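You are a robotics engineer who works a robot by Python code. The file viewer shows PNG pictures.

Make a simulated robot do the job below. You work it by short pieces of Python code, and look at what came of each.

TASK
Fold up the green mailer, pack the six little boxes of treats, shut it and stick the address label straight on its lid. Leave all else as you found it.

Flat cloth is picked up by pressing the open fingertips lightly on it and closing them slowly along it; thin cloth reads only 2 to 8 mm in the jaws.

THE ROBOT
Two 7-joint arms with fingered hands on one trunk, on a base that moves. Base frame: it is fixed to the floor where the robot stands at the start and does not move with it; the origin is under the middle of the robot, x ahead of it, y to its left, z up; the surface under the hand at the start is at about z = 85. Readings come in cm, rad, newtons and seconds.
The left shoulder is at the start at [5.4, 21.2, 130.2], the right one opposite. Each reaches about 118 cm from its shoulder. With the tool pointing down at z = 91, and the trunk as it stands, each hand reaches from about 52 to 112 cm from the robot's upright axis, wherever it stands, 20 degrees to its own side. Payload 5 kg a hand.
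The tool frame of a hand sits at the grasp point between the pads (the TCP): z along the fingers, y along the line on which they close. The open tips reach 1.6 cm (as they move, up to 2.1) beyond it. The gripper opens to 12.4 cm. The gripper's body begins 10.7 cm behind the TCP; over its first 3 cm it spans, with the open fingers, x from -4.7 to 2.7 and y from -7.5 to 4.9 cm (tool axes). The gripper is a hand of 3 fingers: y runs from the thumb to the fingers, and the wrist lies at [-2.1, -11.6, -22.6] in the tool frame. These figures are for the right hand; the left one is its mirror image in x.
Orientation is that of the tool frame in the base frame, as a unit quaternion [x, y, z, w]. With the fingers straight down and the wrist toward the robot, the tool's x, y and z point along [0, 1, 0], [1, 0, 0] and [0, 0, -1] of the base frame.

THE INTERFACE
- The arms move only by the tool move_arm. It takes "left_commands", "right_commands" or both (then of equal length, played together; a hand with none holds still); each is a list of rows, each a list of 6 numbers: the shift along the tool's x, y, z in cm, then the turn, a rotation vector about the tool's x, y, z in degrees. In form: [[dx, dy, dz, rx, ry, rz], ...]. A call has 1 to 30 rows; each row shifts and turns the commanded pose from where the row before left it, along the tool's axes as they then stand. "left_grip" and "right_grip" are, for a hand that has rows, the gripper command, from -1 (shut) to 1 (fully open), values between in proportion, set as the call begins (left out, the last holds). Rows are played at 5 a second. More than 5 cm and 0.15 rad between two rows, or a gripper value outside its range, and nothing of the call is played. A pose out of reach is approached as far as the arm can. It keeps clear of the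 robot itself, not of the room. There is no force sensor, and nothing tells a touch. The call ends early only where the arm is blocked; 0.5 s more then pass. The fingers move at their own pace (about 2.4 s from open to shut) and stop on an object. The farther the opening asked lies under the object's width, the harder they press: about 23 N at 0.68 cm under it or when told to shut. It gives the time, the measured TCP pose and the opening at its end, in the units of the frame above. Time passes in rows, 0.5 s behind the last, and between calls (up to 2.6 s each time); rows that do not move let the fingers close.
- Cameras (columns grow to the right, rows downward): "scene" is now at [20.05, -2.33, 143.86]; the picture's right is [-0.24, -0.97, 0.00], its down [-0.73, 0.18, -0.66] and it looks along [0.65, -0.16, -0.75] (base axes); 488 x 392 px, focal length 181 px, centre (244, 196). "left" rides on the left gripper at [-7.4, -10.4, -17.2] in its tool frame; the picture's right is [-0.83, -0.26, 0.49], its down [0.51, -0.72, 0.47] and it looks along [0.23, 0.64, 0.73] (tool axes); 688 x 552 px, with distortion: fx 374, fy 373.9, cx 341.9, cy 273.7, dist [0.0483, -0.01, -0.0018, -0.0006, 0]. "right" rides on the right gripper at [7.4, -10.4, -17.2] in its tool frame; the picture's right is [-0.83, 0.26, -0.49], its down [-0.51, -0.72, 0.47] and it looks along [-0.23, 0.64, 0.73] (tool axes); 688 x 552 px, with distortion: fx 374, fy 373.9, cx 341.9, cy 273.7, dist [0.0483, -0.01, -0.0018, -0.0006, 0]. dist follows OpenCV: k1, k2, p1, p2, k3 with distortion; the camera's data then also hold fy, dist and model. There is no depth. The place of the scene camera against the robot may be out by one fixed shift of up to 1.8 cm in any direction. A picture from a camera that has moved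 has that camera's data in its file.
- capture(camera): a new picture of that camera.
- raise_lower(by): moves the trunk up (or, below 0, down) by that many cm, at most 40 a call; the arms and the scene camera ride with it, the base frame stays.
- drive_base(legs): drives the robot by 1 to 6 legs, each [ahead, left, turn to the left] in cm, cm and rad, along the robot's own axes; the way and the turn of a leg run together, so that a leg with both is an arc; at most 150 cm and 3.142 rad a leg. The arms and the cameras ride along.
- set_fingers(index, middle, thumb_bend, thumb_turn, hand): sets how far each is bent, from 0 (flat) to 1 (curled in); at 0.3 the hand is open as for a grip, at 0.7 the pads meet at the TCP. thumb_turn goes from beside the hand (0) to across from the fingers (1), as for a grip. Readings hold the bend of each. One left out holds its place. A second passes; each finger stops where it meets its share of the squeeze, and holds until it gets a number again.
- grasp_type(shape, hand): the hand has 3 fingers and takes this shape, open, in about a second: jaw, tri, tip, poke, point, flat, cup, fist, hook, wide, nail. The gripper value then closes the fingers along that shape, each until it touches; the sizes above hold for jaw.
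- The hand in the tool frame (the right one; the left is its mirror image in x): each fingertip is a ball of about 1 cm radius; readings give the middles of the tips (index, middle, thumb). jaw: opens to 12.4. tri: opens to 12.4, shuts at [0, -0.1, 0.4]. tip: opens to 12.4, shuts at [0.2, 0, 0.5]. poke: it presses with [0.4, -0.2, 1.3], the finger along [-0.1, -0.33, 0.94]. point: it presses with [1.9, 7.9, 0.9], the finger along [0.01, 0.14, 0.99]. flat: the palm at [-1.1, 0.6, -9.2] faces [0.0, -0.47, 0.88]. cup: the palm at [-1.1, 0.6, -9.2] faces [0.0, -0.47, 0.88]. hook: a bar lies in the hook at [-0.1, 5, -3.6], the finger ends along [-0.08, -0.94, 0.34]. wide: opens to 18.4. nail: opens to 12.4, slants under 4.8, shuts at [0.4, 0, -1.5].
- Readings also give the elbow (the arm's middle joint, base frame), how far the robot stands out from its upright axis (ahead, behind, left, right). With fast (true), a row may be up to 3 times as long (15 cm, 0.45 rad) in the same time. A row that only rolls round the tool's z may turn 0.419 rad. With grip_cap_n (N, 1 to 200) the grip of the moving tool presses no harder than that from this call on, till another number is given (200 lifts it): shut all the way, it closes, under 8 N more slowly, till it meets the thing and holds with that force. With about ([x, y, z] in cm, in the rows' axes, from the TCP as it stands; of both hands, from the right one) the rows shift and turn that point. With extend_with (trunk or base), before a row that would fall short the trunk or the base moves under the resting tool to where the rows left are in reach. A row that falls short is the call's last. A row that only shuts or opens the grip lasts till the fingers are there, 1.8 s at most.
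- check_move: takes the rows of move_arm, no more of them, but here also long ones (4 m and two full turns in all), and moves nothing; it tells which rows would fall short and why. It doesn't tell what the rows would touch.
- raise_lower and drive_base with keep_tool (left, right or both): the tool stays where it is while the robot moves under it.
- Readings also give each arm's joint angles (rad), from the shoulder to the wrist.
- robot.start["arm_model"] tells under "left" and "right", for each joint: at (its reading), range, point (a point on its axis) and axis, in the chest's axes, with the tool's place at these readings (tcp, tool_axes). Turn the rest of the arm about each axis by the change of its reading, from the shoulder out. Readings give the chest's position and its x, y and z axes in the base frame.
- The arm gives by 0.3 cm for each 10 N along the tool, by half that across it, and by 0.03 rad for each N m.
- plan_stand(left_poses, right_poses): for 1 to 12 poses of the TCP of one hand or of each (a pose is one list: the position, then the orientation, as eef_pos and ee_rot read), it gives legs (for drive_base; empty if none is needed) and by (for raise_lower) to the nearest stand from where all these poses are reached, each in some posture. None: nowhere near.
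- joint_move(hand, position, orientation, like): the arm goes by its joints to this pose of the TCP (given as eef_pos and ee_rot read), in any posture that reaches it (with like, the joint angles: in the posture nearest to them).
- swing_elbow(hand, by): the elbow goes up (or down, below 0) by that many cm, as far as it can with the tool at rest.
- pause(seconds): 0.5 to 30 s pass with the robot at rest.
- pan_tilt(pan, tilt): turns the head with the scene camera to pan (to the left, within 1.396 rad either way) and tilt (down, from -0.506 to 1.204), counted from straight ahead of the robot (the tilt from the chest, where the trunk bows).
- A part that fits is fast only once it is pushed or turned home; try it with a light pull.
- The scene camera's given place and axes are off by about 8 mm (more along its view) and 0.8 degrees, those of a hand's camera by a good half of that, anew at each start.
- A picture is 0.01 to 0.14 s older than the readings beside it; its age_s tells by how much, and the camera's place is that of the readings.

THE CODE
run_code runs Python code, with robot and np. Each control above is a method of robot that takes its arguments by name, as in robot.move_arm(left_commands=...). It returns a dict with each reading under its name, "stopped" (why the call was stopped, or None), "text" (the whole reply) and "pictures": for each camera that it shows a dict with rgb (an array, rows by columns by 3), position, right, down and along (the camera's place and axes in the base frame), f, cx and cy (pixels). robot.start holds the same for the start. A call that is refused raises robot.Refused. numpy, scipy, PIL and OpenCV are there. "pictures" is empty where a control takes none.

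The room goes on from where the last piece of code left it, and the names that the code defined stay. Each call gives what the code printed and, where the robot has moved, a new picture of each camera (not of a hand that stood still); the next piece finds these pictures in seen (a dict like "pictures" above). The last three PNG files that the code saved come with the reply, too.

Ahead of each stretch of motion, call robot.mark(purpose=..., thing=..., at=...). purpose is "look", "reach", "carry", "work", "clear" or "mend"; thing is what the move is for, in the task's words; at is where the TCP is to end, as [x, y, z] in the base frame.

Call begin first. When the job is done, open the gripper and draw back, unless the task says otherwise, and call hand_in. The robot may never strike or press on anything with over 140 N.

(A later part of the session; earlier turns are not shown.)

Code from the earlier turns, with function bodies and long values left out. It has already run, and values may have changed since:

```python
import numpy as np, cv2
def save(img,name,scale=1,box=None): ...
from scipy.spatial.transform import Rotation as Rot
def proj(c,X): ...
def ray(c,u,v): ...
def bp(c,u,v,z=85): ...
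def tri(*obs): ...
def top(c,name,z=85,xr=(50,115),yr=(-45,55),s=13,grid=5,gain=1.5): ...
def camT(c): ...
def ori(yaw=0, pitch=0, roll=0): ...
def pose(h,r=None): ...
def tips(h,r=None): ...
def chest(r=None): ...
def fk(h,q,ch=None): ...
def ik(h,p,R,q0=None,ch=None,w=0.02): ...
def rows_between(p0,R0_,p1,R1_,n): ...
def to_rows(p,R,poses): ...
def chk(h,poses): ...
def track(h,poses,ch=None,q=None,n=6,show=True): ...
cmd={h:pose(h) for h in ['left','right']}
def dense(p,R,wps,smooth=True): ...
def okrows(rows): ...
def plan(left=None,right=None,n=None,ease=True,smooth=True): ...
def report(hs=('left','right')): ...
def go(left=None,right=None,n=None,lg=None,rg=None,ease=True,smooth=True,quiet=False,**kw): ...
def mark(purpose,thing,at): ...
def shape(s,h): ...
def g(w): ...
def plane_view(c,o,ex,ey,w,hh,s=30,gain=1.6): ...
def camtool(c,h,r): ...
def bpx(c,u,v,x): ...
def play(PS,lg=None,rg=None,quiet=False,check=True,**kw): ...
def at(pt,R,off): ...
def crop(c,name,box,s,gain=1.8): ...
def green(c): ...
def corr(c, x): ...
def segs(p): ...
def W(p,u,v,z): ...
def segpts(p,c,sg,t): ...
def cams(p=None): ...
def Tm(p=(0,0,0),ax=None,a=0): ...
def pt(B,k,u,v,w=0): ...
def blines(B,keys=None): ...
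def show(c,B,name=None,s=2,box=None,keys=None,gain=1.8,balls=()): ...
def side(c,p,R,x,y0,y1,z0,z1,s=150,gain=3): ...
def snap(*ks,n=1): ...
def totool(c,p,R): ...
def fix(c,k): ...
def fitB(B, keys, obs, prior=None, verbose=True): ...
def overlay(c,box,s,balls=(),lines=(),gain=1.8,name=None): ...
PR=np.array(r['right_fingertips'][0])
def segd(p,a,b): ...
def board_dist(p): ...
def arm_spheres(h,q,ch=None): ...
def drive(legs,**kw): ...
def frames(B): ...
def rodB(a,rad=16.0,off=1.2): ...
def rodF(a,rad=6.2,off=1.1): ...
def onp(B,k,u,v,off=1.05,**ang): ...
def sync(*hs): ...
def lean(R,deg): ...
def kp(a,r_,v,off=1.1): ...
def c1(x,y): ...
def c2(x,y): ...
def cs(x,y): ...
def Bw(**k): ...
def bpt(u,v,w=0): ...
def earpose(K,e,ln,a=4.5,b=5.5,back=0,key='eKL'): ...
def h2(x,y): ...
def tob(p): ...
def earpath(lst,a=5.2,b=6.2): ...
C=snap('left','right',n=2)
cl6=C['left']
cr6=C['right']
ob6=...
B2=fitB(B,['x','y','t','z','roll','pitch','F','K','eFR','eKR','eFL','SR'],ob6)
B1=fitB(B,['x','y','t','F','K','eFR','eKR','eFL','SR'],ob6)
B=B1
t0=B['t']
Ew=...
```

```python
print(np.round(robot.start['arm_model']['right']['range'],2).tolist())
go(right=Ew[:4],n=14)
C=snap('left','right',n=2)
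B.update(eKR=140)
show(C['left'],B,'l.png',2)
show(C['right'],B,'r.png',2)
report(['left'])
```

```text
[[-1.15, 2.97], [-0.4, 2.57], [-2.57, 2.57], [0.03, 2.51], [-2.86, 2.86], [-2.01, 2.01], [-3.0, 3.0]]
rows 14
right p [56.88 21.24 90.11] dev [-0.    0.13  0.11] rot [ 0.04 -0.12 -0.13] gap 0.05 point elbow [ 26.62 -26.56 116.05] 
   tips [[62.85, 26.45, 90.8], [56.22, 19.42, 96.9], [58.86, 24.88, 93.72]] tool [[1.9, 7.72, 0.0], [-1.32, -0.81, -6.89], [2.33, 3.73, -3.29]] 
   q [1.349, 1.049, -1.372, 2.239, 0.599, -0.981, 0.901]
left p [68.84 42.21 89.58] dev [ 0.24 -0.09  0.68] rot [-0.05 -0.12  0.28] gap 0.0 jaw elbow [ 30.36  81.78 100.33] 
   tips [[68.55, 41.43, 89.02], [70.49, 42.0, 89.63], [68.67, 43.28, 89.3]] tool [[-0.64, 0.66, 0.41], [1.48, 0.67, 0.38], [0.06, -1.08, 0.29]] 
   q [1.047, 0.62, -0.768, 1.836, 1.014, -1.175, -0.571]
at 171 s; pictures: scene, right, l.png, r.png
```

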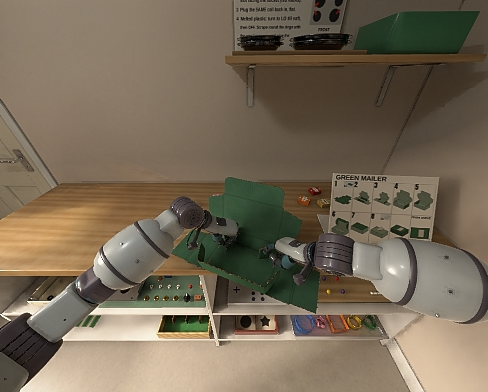

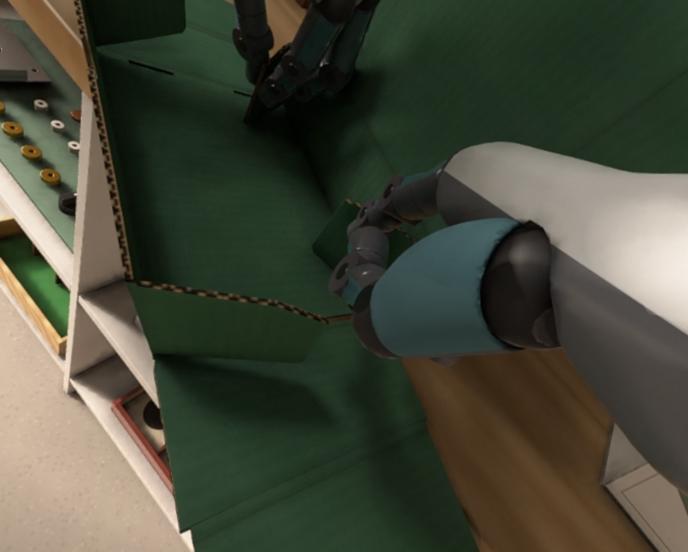

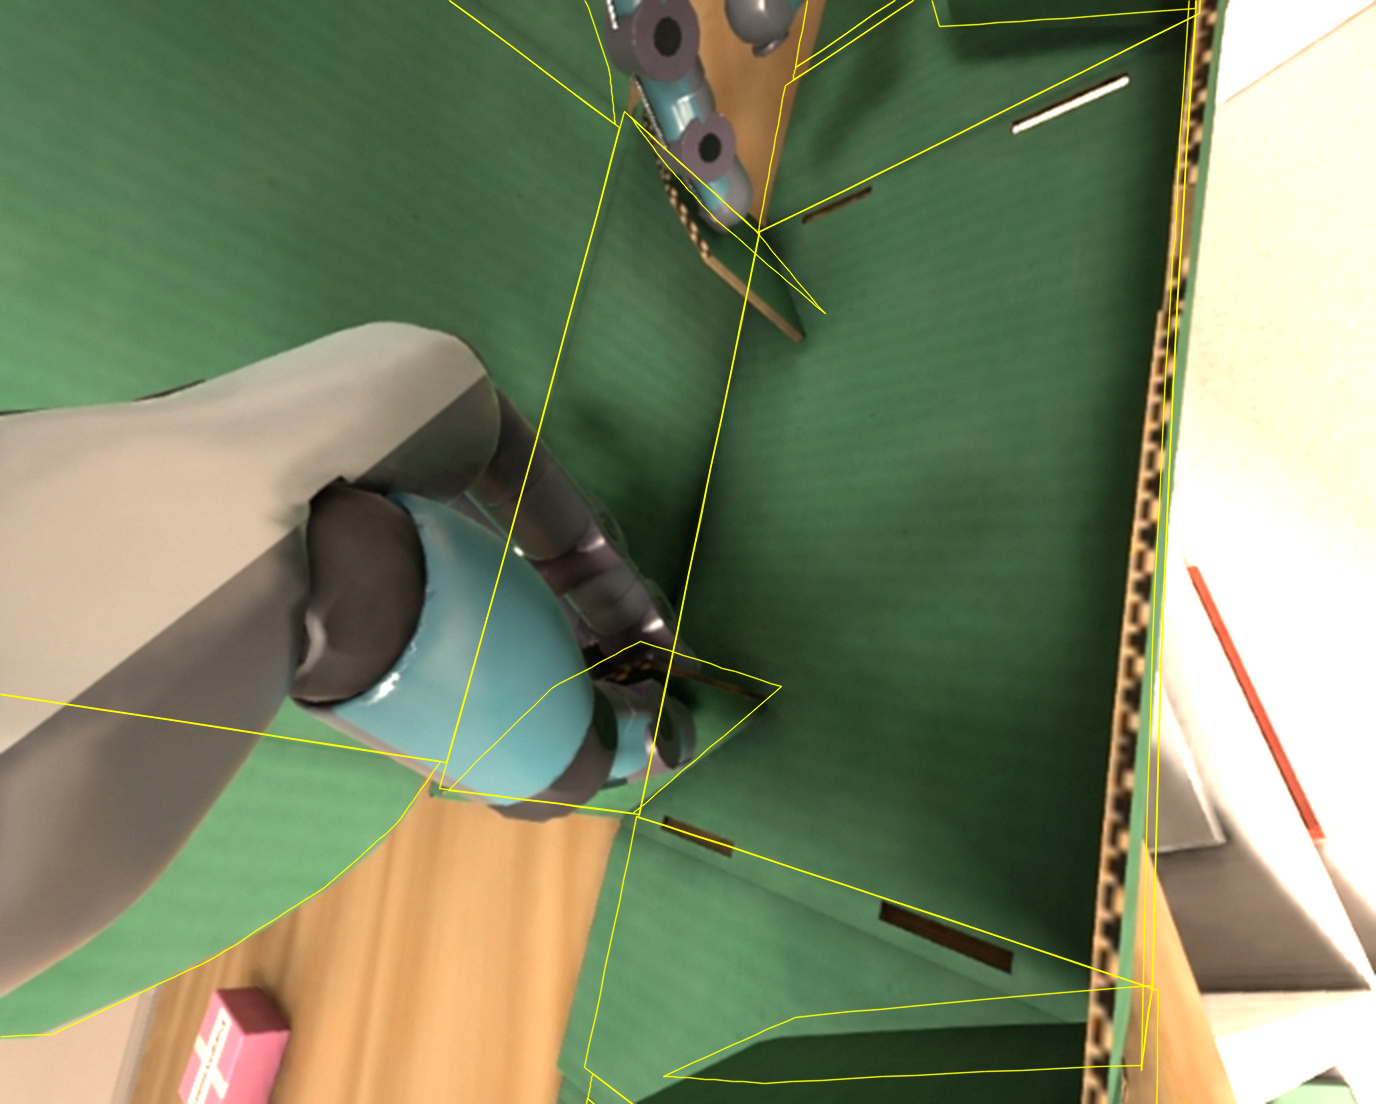

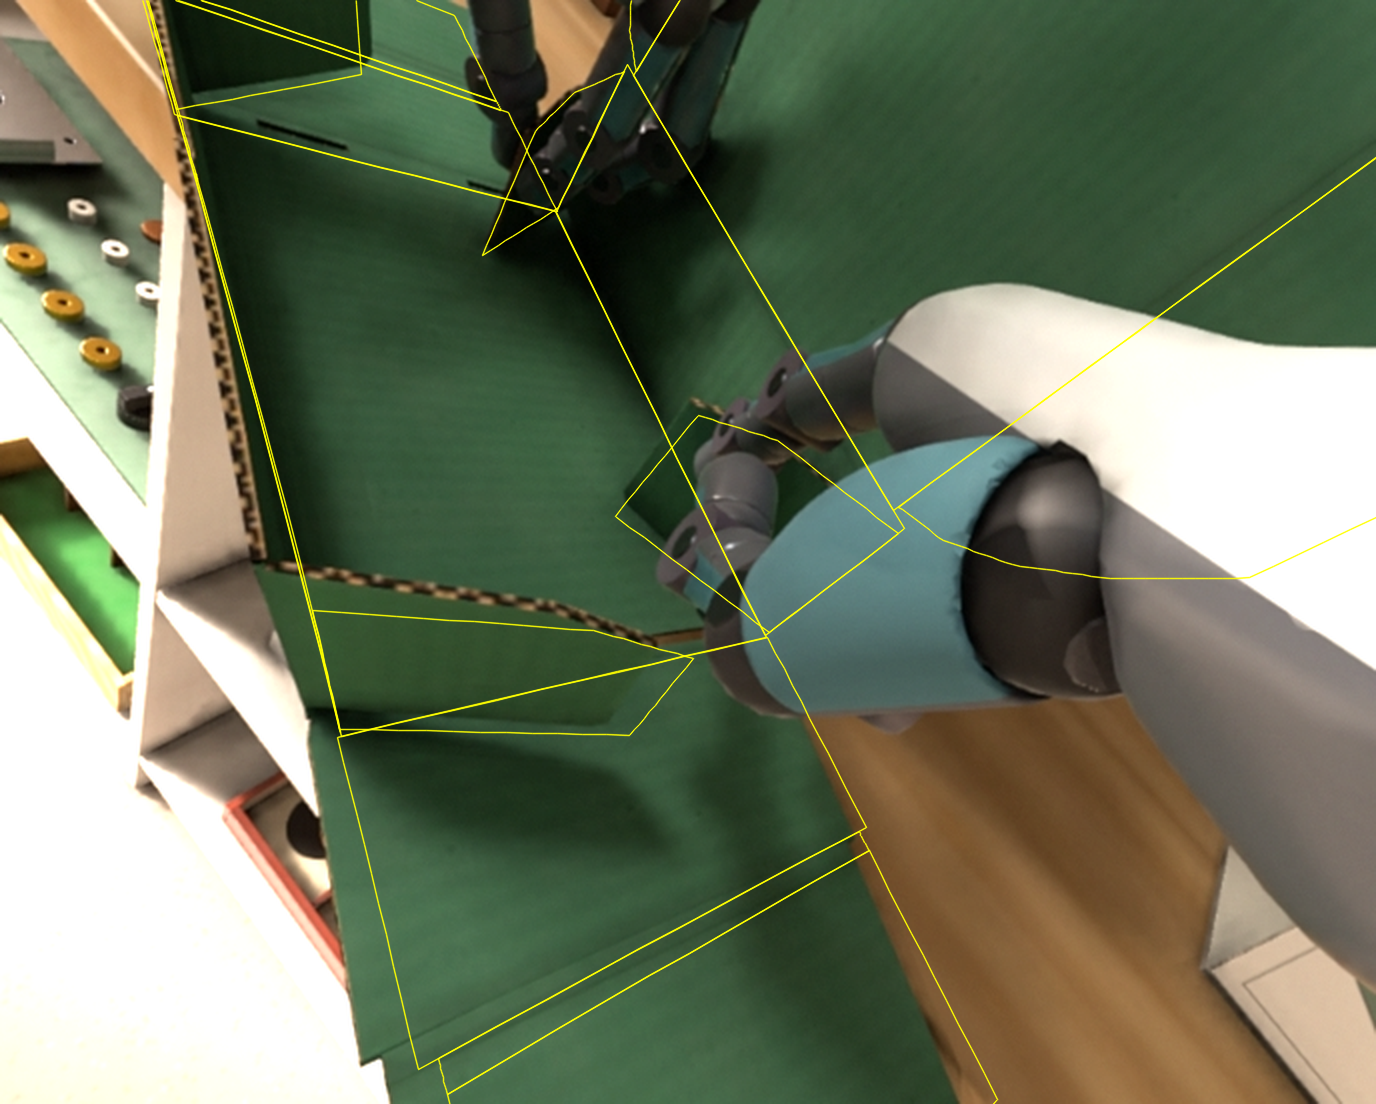

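```python
cl7=C['left'];cr7=C['right']
ob7=[(cr7,'SR',-8.2,-7.9,*h2(360,1063)),(cr7,'F',-7.84,-12.5,*h2(255,562)),(cr7,'base',-8.1,-12.6,*h2(309,712)),(cr7,'base',-4.3,12.1,*h2(302,135)),(cr7,'eKR',6.3,-7.75,*h2(692,399)),
(cl7,'base',4.3,12.1,*h2(698,836)),(cl7,'base',-4.3,12.1,*h2(946,936)),(cl7,'base',4.3,-12.1,*h2(838,204)),(cl7,'base',-4.3,-12.1,*h2(1071,104)),(cl7,'SL',8.2,7.9,*h2(558,1068)),(cl7,'K',7.85,-12.5,*h2(634,112)),(cl7,'eKR',6.3,-7.75,*h2(708,258))]
B=fitB(B,['x','y','t','F','K','eKR'],ob7)
def turnB(B,c,dt,**k):
    a=np.radians(dt); Rz=np.array([[np.cos(a),-np.sin(a)],[np.sin(a),np.cos(a)]])
    q=np.array(c[:2])+Rz@(np.array([B['x'],B['y']])-np.array(c[:2]))
    b=dict(B); b.update(x=q[0],y=q[1],t=B['t']+dt); b.update(k); return b
cP=np.array([69.3,42.6])
Ew=[]
for dt,e,yw,pi in ((0,166,38,13),(1,180,34,17),(7,180,33,18),(15,180,32,18)):
    b=turnB(B,cP,dt)
    Ew.append(at(onp(b,'eKR',5.2,-6.0,1.25,eKR=e),ori(yw+b['t'],pi,0),PR))
print(track('right',Ew))
mark('work','back-right ear of the mailer: crease it flat, turning the mailer back onto the table',Ew[-1][0])
go(right=Ew,n=14)
C=snap('left','right','scene',n=2)
B=turnB(B,cP,13.5,eKR=176)
show(C['left'],B,'l.png',2)
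show(C['right'],B,'r.png',2)
report(['left'])
```

```text
{'x': 62.36, 'y': 36.03, 't': -23.17, 'F': 74.73, 'K': 90.68, 'eKR': 147.86} res [ 1.1 -8.1 -0.2 -1.2 -0.7 -1.3 -0.3  4.4 -0.3 -2.1  3.4 -1.   2.2 -2.5  0.8  2.8 -0.7  2.7  5.9 -2.6  1.7 -3.6 -1.7 -3.4]
right [57.64 23.66 88.61] err 0.00 q [ 1.21  0.96 -1.33  2.27  0.23 -1.14  1.21] elbow [ 26.7  -23.92 110.93] wrist [ 42.38  17.41 107.97]
right [59.35 23.89 88.1 ] err 0.00 q [ 1.18  0.94 -1.33  2.25  0.11 -1.15  1.28] elbow [ 26.7  -23.1  109.43] wrist [ 42.49  18.18 106.27]
right [61.32 23.08 87.97] err 0.00 q [ 1.2   0.97 -1.33  2.2   0.15 -1.    1.22] elbow [ 26.27 -24.14 110.83] wrist [ 44.73  15.83 105.83]
right [64.03 22.26 87.97] err 0.00 q [ 1.26  1.   -1.36  2.12  0.26 -0.81  1.09] elbow [ 26.63 -24.88 112.81] wrist [ 48.45  13.05 105.83]
[ 1.26  1.   -1.36  2.12  0.26 -0.81  1.09]
rows 14
right p [63.99 22.26 87.92] dev [-0.04 -0.   -0.05] rot [-0.13 -0.14  0.06] gap 11.88 point elbow [ 26.89 -24.98 112.86] 
   tips [[69.97, 26.95, 90.32], [61.86, 19.9, 94.22], [65.35, 25.43, 92.2]] tool [[1.86, 7.75, 0.0], [-1.32, -0.81, -6.89], [2.33, 3.73, -3.29]] 
   q [1.274, 0.997, -1.37, 2.119, 0.253, -0.815, 1.098]
left p [69.05 42.44 89.67] dev [0.45 0.14 0.77] rot [ 0.01 -0.46  0.62] gap 0.0 jaw elbow [ 30.36  81.78 100.33] 
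   tips [[68.43, 41.37, 88.96], [70.65, 42.39, 89.79], [68.45, 43.35, 89.2]] tool [[-1.07, 0.83, 0.44], [1.49, 0.51, 0.32], [-0.43, -1.06, 0.35]] 
   q [1.047, 0.62, -0.766, 1.836, 1.009, -1.173, -0.569]
at 175 s; pictures: scene, right, l.png, r.png
```

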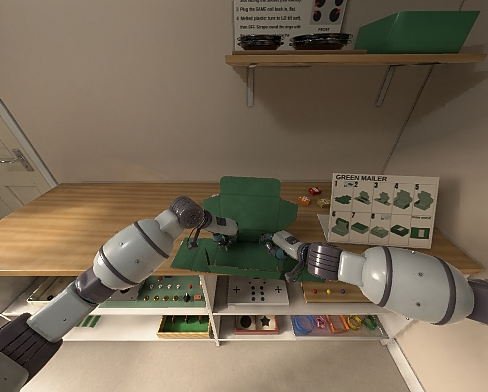

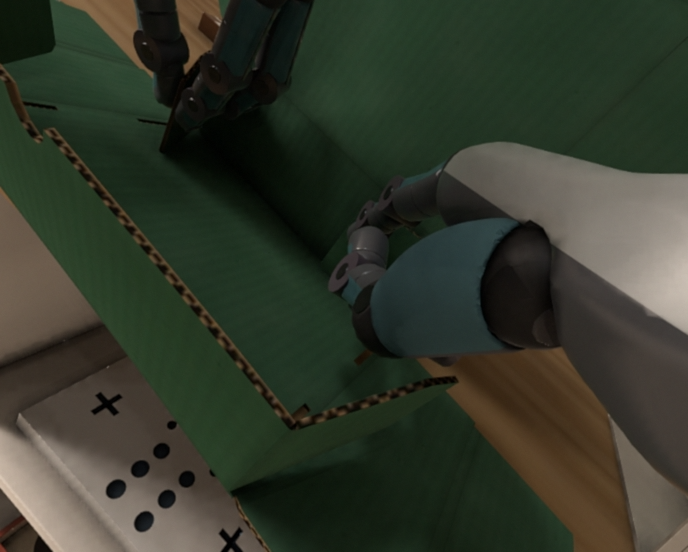

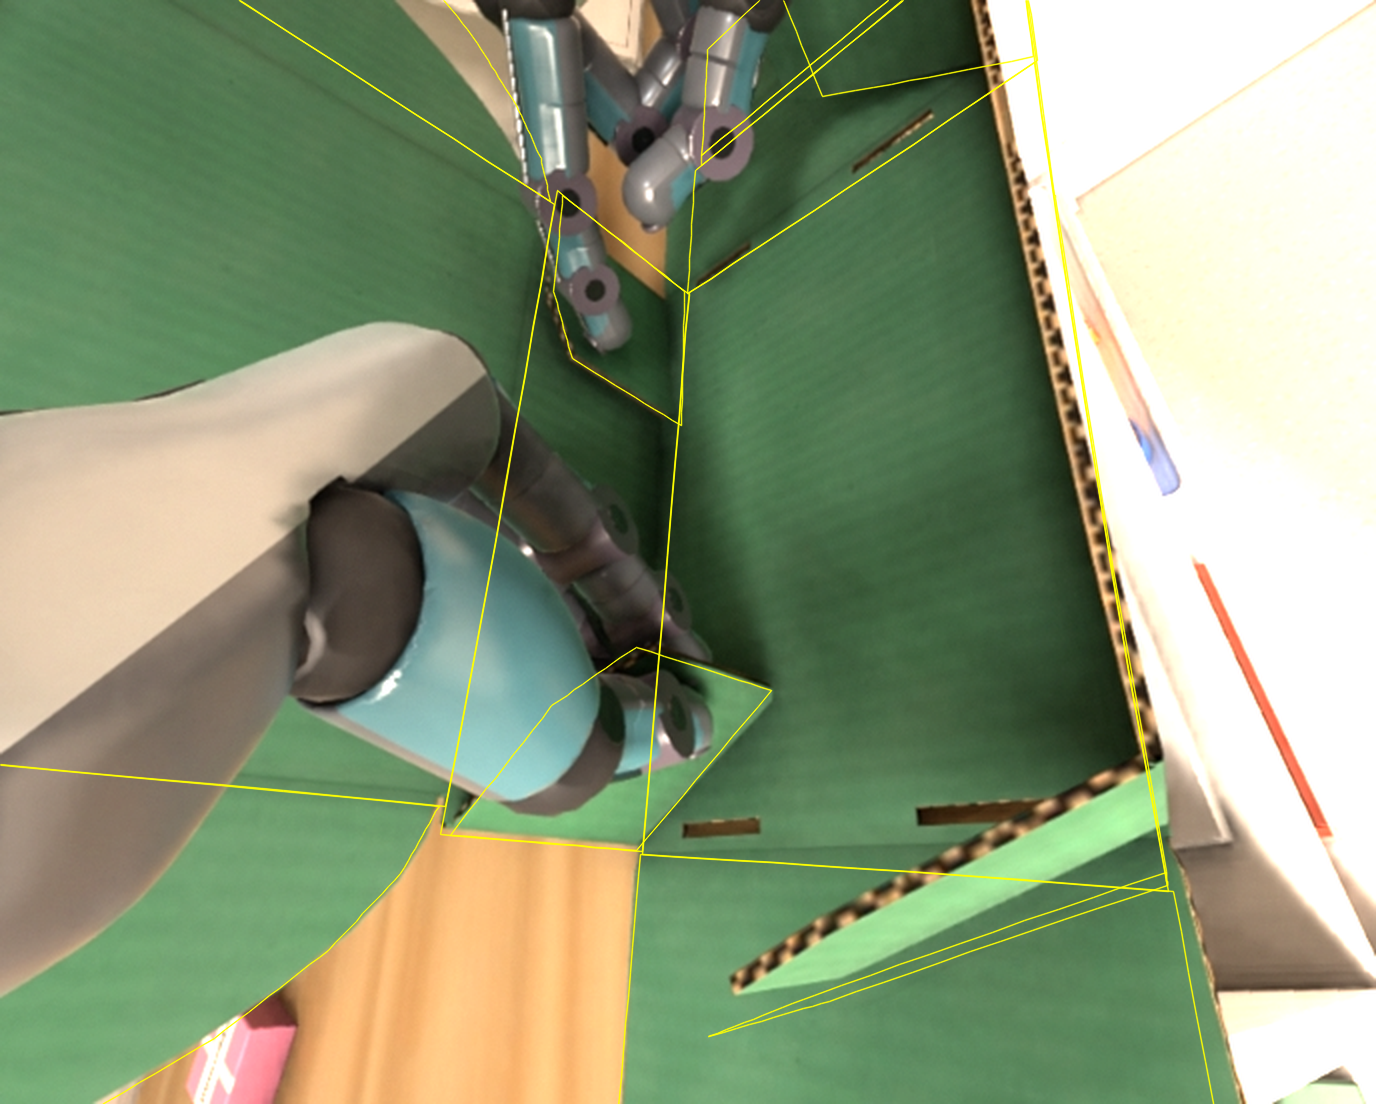

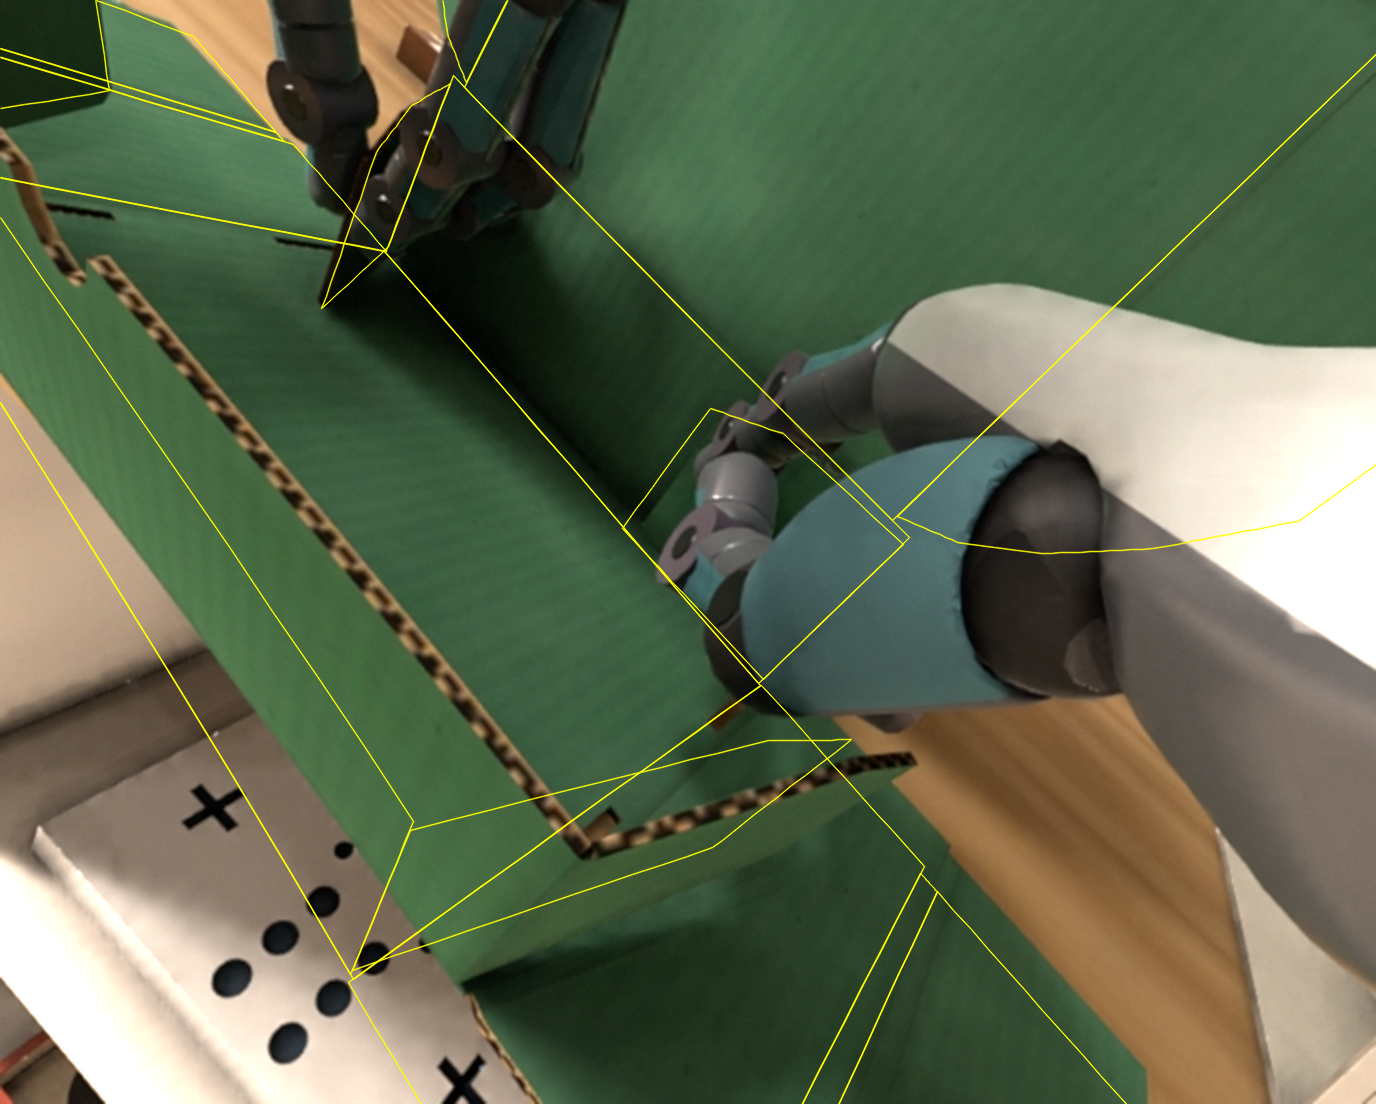

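```python
cl8=C['left'];cr8=C['right']
ob8=[(cr8,'F',-7.84,-12.5,*h2(588,858)),(cr8,'base',-8.1,-12.6,*h2(466,988)),(cr8,'eFR',-6.3,-7.75,*h2(914,760)),(cr8,'SR',8.2,-7.9,*h2(950,848)),(cr8,'s2R',7.65,-7.75,*h2(1146,1068)),
(cl8,'base',4.3,12.1,*h2(721,827)),(cl8,'base',4.3,-12.1,*h2(724,264)),(cl8,'base',-4.3,-12.1,*h2(892,141)),(cl8,'F',-7.84,12.5,*h2(1158,762)),(cl8,'eFL',-6.3,7.75,*h2(735,985)),(cl8,'base',8.1,-12.6,*h2(668,298))]
B=fitB(B,['x','y','t','F','eFR','eFL'],ob8)
B.update(SR=0,Lid=-10)
for k,u,v in (('s2R',-7.65,-7.75),('s2R',-7.75,0),('SR',-8.2,-7.9),('base',-8.1,-12.6),('s2R',7.65,-7.75),('s2L',-7.65,7.75)): print(k,u,v,np.round(pt(B,k,u,v),2))
show(C['scene'],B,'s.png',5,(140,110,360,330))
top(C['scene'],'t.png',z=85.1,xr=(50,80),yr=(-10,70),s=14)
```

```text
{'x': 64.54, 'y': 33.69, 't': -5.88, 'F': 75.28, 'eFR': 67.52, 'eFL': 65.26} res [-1.9  0.  -3.7  0.7  3.5 -1.2 -2.8 -2.5  2.2 -0.6  3.5 -1.5  1.1  2.3  0.4  2.9 -1.3 -7.5 -0.7  0.2  0.7  2.1]
s2R -7.65 -7.75 [53.96  5.68 85.2 ]
s2R -7.75 0 [54.66 13.39 85.2 ]
SR -8.2 -7.9 [54.28 14.14 85.2 ]
base -8.1 -12.6 [55.19 21.99 85.2 ]
s2R 7.65 -7.75 [69.18  4.11 85.2 ]
s2L -7.65 7.75 [59.9  63.27 85.2 ]
at 175 s; pictures: s.png, t.png
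```

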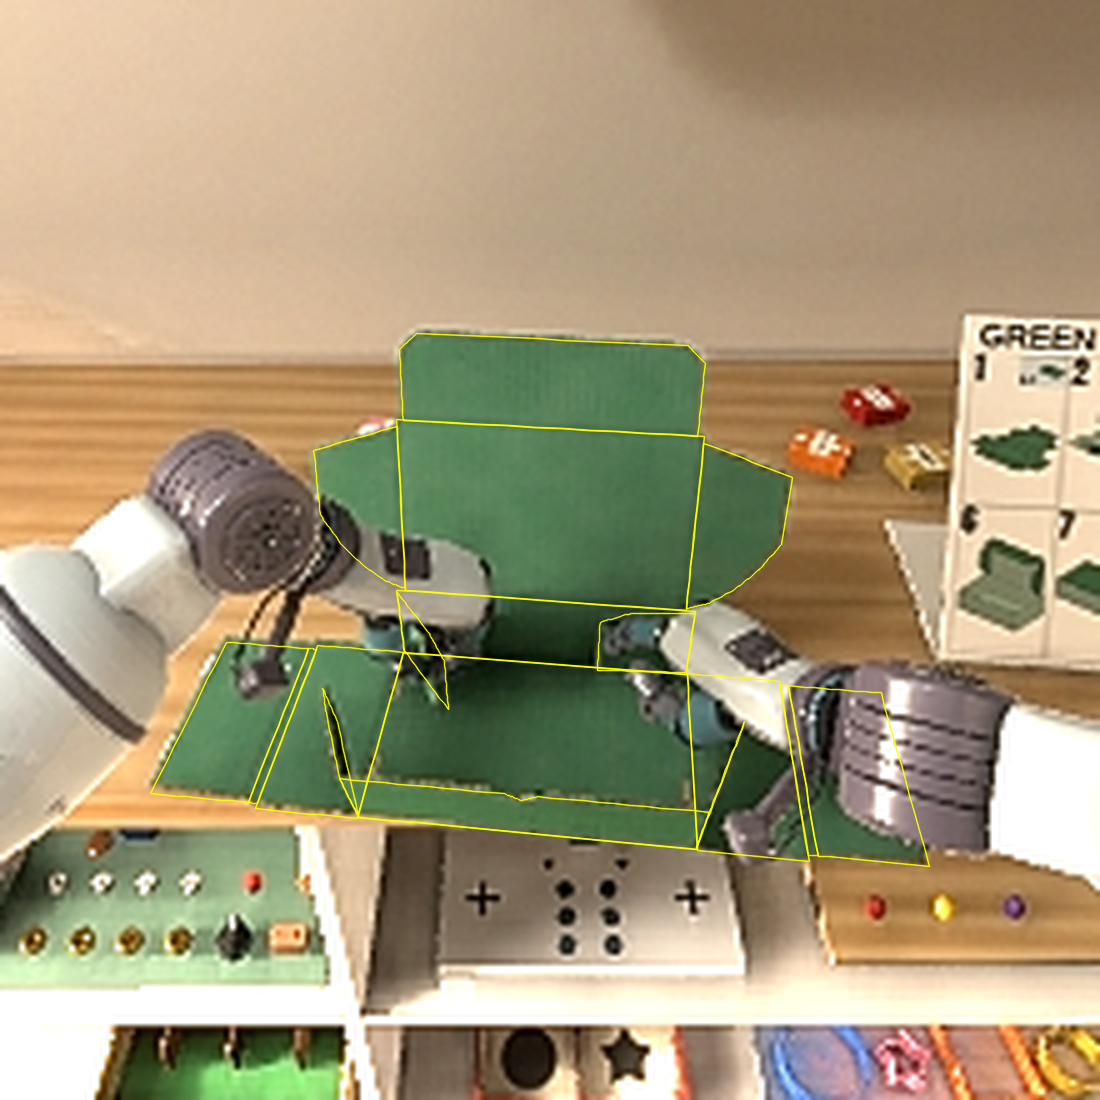

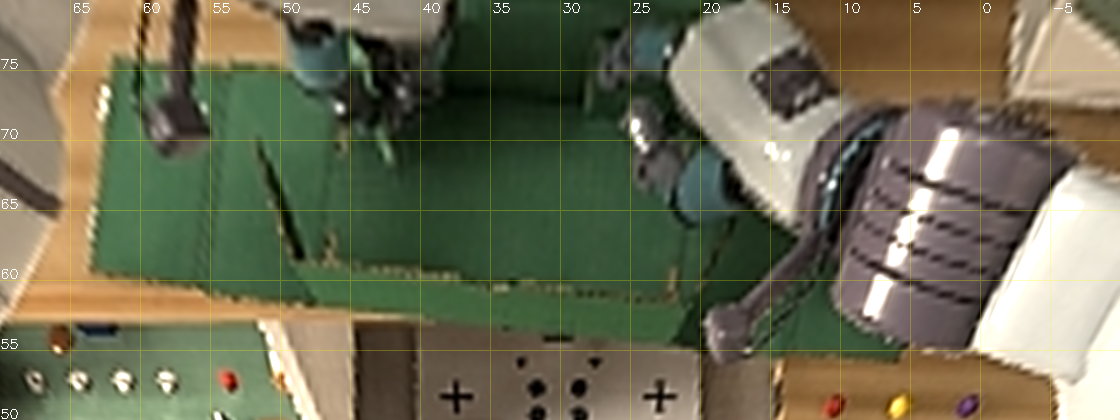

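```python
p,R=cmd['right']; tip0=p+R@PR
w=[at(tip0+np.array([-0.8,-0.8,4.0]),ori(26,15,0),PR),at(np.array([66.5,21,98.0]),ori(34,14,0),PR),at(np.array([59.5,10,96.5]),ori(46,28,0),PR),at(np.array([54.6,2.2,89.0]),ori(52,44,0),PR),at(np.array([54.6,2.6,83.0]),ori(52,48,0),PR)]
print(track('right',w))
mark('reach','right side panel of the mailer',w[-1][0])
go(right=w,n=20)
C=snap('left','right','scene',n=2)
B.update(eKR=100)
show(C['left'],B,'l.png',2)
show(C['right'],B,'r.png',2)
report(['left'])
```

```text
right [63.32 21.19 92.36] err 0.00 q [ 1.38  1.05 -1.38  2.17  0.46 -0.83  0.99] elbow [ 27.   -26.3  116.54] wrist [ 48.95  11.81 111.14]
right [61.26 15.13 96.11] err 0.00 q [ 1.49  1.22 -1.43  2.19  0.77 -0.65  0.68] elbow [ 21.73 -30.48 122.22] wrist [ 48.62   4.03 115.18]
right [56.07  3.66 92.82] err 0.04 q [ 0.96  1.49 -1.1   2.08  2.5  -0.15 -1.31] elbow [  8.94 -34.34 125.39] wrist [ 43.17 -12.76 107.34]
right [52.64 -3.46 83.55] err 0.00 q [-0.    1.14 -0.11  1.75  2.84 -0.68 -1.98] elbow [ -0.37 -30.23 109.79] wrist [ 39.56 -23.67  91.73]
right [52.89 -2.74 77.17] err 0.00 q [ 0.1   0.99 -0.19  1.6   2.81 -0.8  -2.07] elbow [ -0.13 -26.52 103.25] wrist [ 39.49 -23.37  83.66]
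[ 0.1   0.99 -0.19  1.6   2.81 -0.8  -2.07]
rows 20
right p [52.79 -2.66 77.16] dev [-0.1   0.08 -0.01] rot [ 0.2  -0.22  0.09] gap 0.03 point elbow [ -2.81 -20.65  96.36] 
   tips [[54.48, 2.55, 82.94], [50.33, -7.96, 81.14], [50.96, -1.21, 82.13]] tool [[1.86, 7.75, 0.0], [-1.32, -0.81, -6.89], [2.33, 3.73, -3.29]] 
   q [0.073, 0.773, 0.045, 1.593, 2.433, -0.915, -1.813]
left p [68.64 42.2  89.53] dev [ 0.05 -0.1   0.63] rot [ 0.11 -0.2   0.19] gap 0.0 jaw elbow [ 29.97  81.31 100.62] 
   tips [[68.37, 41.55, 88.88], [70.29, 41.95, 89.54], [68.58, 43.35, 89.18]] tool [[-0.61, 0.54, 0.51], [1.45, 0.7, 0.42], [0.16, -1.12, 0.4]] 
   q [1.045, 0.62, -0.77, 1.836, 1.014, -1.175, -0.571]
at 181 s; pictures: scene, right, left, l.png, r.png
```

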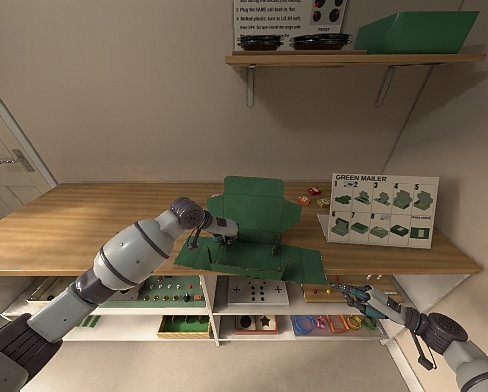

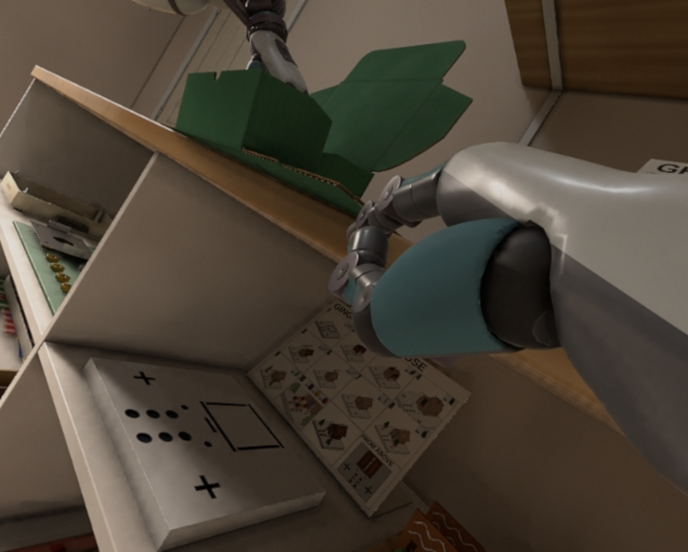

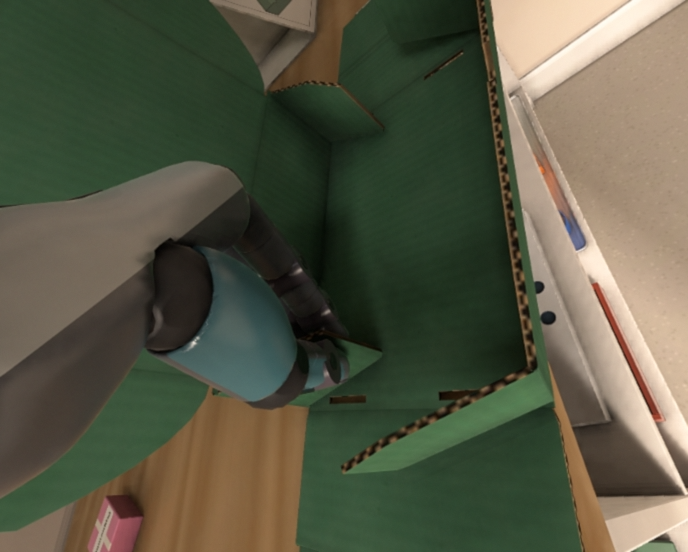

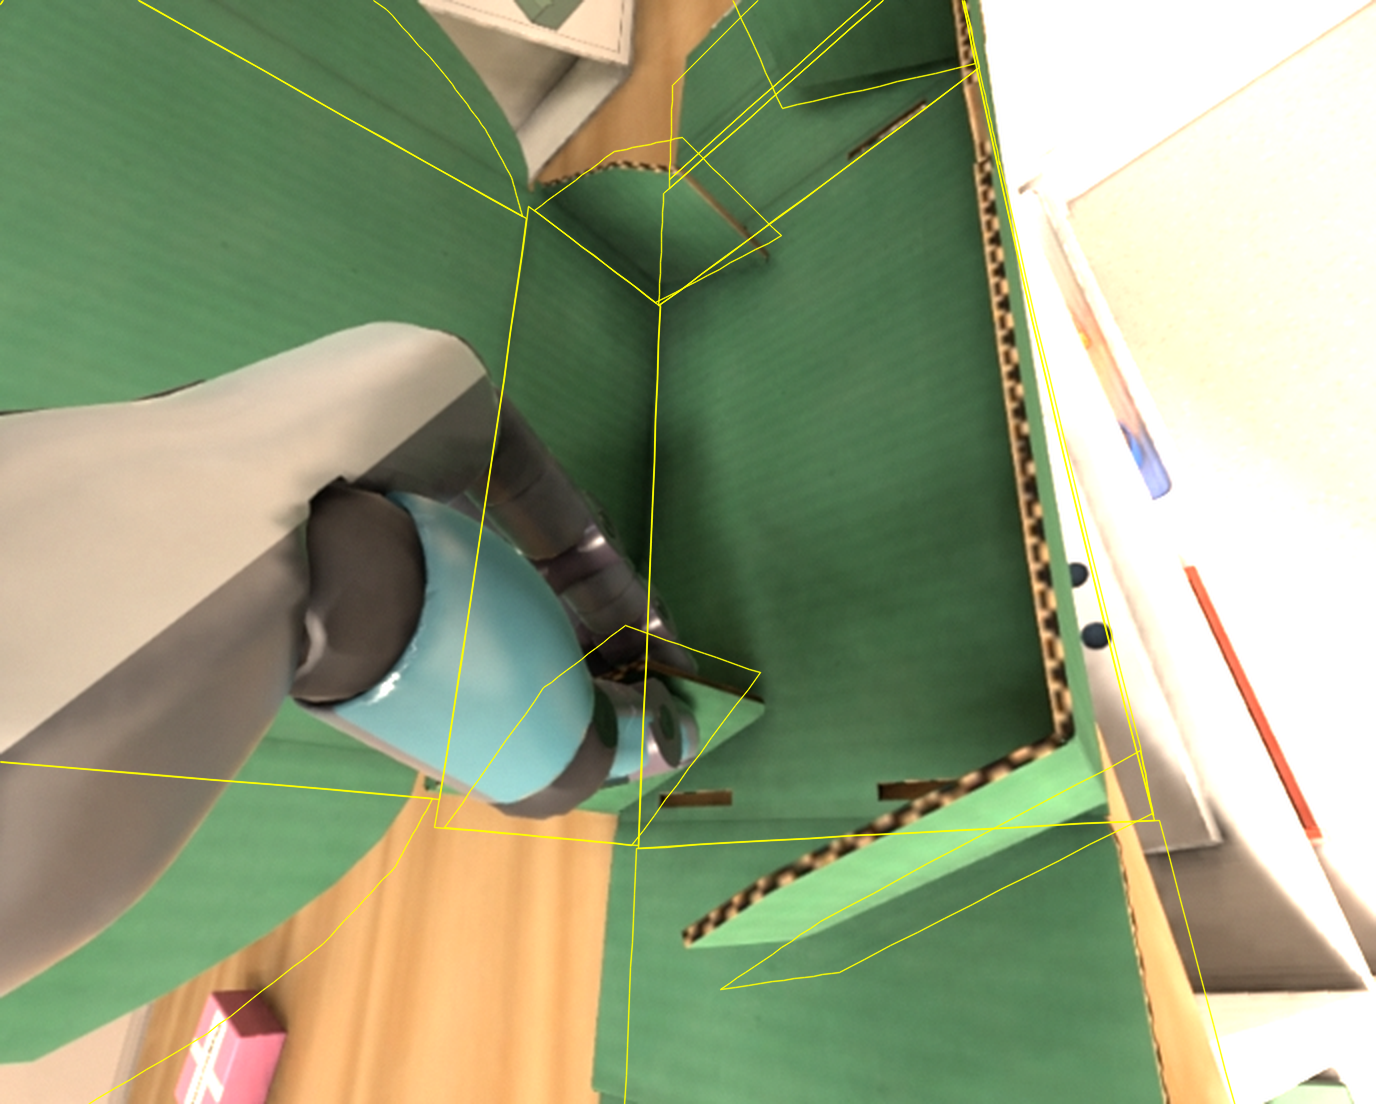

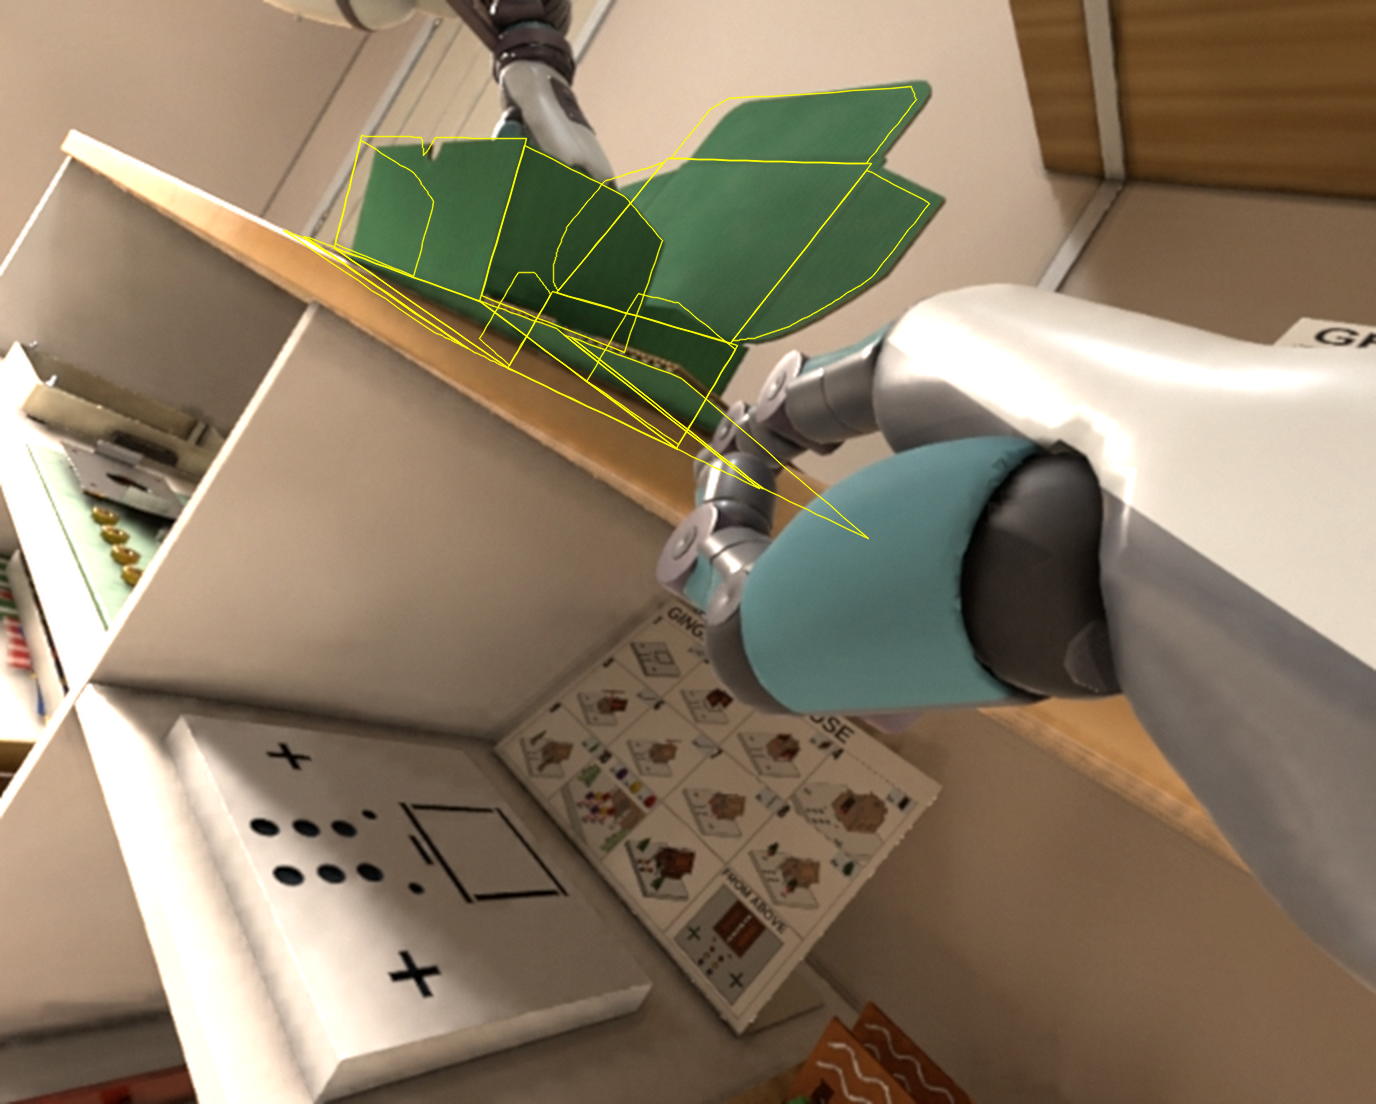

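```python
cl9=C['left'];cr9=C['right']
ob9=[(cl9,'base',4.3,12.1,*h2(696,798)),(cl9,'base',-4.3,-12.1,*h2(887,129)),(cl9,'F',-7.84,12.5,*h2(1066,735)),(cl9,'eFL',-6.3,7.75,*h2(686,940)),(cl9,'SL',8.2,7.9,*h2(594,1088)),
(cl9,'eKR',6.3,-7.75,*h2(678,170)),(cl9,'eKR',0.6,-7.75,*h2(768,258)),(cl9,'K',7.85,-12.5,*h2(536,187)),(cl9,'base',8.1,-12.6,*h2(660,284)),(cl9,'s2R',7.65,-7.75,*h2(686,55)),(cl9,'eKL',0.6,7.75,*h2(764,705)),
(cr9,'F',-7.84,12.5,*h2(376,148)),(cr9,'F',-7.84,-12.5,*h2(527,142)),(cr9,'eFR',-6.3,-7.75,*h2(664,241)),(cr9,'fR',12.8,-6.84,*h2(944,201))]
B=fitB(B,['x','y','t','F','K','eFR','eFL','eKR','eKL','Lid'],ob9)
def earR(e,ln,pitch=0,a=5.2,b=5.3,back=0,lag=0):
    M=frames(Bw(eKR=e))['eKR']; p=(M@np.array([a,-b,0,1]))[:3]
    y=frames(Bw(eKR=e+lag))['eKR'][:3,2]; yw=np.degrees(np.arctan2(y[1],y[0]))
    R=ori(yw,pitch,0)@Rot.from_rotvec(np.radians([0,-ln,0])).as_matrix()
    return p-(0.45+back)*R[:,2],R
Pw=[earR(110,10,back=6),earR(110,10),earR(85,12),earR(55,16,-3),earR(26,20,-6,lag=4)]
for p,R in Pw: print(np.round(p,1),np.round(R[:,2],2),np.round(R[:,1],2))
up=[at(np.array([54.6,2.2,89.0]),ori(52,44,0),PR),at(np.array([59.5,10,96.5]),ori(58,28,0),PR),(np.array([64,15,99.5]),ori(62,10,8))]
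print(track('right',up+Pw))
```

```text
{'x': 64.78, 'y': 32.95, 't': -8.36, 'F': 75.46, 'K': 91.18, 'eFR': 69.65, 'eFL': 65.97, 'eKR': 114.62, 'eKL': 113.71, 'Lid': -11.64} res [ 1.9  0.7 -0.6  4.3 -0.7 -0.4 -3.8  0.5  3.2 -1.8 -2.  -1.   0.6  0.6 -0.4 -1.1  2.1  1.1 -0.1  3.1  2.4 -0.6 -0.6 -1.2 -0.3 -3.2 -0.4 -1.4 -0.3
  0.1]
[65.2 22.5 96.6] [ 0.15 -0.08 -0.98] [0.47 0.88 0.  ]
[66.1 22.  90.7] [ 0.15 -0.08 -0.98] [0.47 0.88 0.  ]
[65.5 19.7 90.7] [ 0.21 -0.01 -0.98] [0.06 1.   0.  ]
[66.  17.  90.7] [ 0.27  0.08 -0.96] [-0.45  0.89 -0.05]
[67.8 15.  90.8] [ 0.29  0.21 -0.93] [-0.78  0.62 -0.1 ]
right [52.64 -3.46 83.55] err 0.00 q [-0.    0.91  0.1   1.75  2.42 -0.8  -1.67] elbow [ -3.58 -24.99 101.75] wrist [ 39.56 -23.67  91.73]
right [57.47  3.08 92.82] err 0.00 q [ 0.39  1.24 -0.28  1.93  2.13 -0.63 -1.12] elbow [  7.44 -31.75 113.59] wrist [ 48.25 -15.69 107.3 ]
right [64.  15.  99.5] err 0.00 q [ 1.08  0.96 -0.68  1.86  1.62 -1.11 -0.42] elbow [ 24.9  -24.5  109.77] wrist [ 61.16  -0.83 119.2 ]
right [65.22 22.47 96.65] err 0.00 q [ 1.18  0.81 -0.85  1.99  1.09 -1.2  -0.19] elbow [ 30.43 -19.56 108.01] wrist [ 58.13  13.15 119.22]
right [66.14 21.98 90.74] err 0.00 q [ 1.11  0.8  -0.88  1.93  1.05 -1.11 -0.24] elbow [ 29.14 -19.21 106.03] wrist [ 59.05  12.65 113.32]
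right [65.49 19.74 90.73] err 0.00 q [ 1.14  0.84 -0.88  1.84  1.41 -1.13 -0.84] elbow [ 29.   -20.44 107.6 ] wrist [ 62.21   8.34 113.23]
right [66.01 17.01 90.74] err 0.00 q [ 1.2   0.81 -0.89  1.69  1.64 -1.35 -1.47] elbow [ 30.95 -19.48 108.55] wrist [ 66.95   5.86 113.58]
right [67.75 14.96 90.77] err 0.00 q [ 1.27  0.77 -0.91  1.55  1.72 -1.57 -1.96] elbow [ 33.51 -17.72 109.42] wrist [ 71.44   4.76 113.78]
[ 1.27  0.77 -0.91  1.55  1.72 -1.57 -1.96]
at 181 s; pictures: none, as the robot has not moved
```

```python
Pw=[earR(112,10,back=6),earR(112,10)]
mark('mend','back-right ear of the mailer: stayed folded too far in',Pw[-1][0])
go(right=[at(np.array([54.6,2.0,89.0]),ori(52,44,0),PR),at(np.array([60.5,11,97.5]),ori(58,24,0),PR),(np.array([63.5,17,99.5]),ori(60,8,6))],n=14)
shape('jaw','right')
go(right=[(np.array([64.6,21,98.6]),Pw[0][1])]+Pw,n=10,rg=g(4.5))
C=snap('left','right',n=2)
show(C['left'],B,'l.png',2)
show(C['right'],B,'r.png',2)
M=frames(B)['eKR']
for t_ in tips('right'): print(np.round(np.linalg.inv(M)@np.r_[t_,1],2))
report(['left'])
```

```text
rows 14
right p [63.63 17.11 99.57] dev [0.13 0.11 0.07] rot [-0.11 -0.05 -0.18] gap 0.03 point elbow [ 25.49 -23.26 108.02] 
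   tips [[65.99, 24.62, 100.82], [64.48, 14.59, 106.11], [63.6, 20.88, 103.56]] tool [[1.86, 7.75, 0.0], [-1.32, -0.81, -6.89], [2.33, 3.73, -3.29]] 
   q [1.061, 0.913, -0.648, 1.922, 1.48, -1.152, -0.307]
rows 10
right p [66.19 22.12 90.88] dev [-0.04 -0.02  0.14] rot [ 0.02 -0.28 -0.01] gap 4.44 jaw elbow [ 28.86 -18.79 105.06] 
   tips [[67.19, 25.19, 90.27], [69.24, 24.12, 90.72], [64.55, 19.29, 90.42]] tool [[0.79, 3.15, 0.49], [-1.56, 3.27, 0.45], [0.07, -3.27, 0.45]] 
   q [1.087, 0.787, -0.848, 1.937, 1.004, -1.133, -0.206]
[ 5.16 -6.23  2.83  1.  ]
[ 5.57 -3.92  3.06  1.  ]
[ 5.35 -5.23 -3.55  1.  ]
left p [68.68 42.2  89.51] dev [ 0.09 -0.09  0.61] rot [ 0.11 -0.2   0.19] gap 0.0 jaw elbow [ 29.53  81.41 100.35] 
   tips [[68.41, 41.59, 88.9], [70.33, 41.96, 89.52], [68.62, 43.35, 89.16]] tool [[-0.59, 0.51, 0.47], [1.45, 0.7, 0.42], [0.16, -1.12, 0.4]] 
   q [1.045, 0.62, -0.77, 1.836, 1.014, -1.175, -0.571]
at 188 s; pictures: scene, right, l.png, r.png
```

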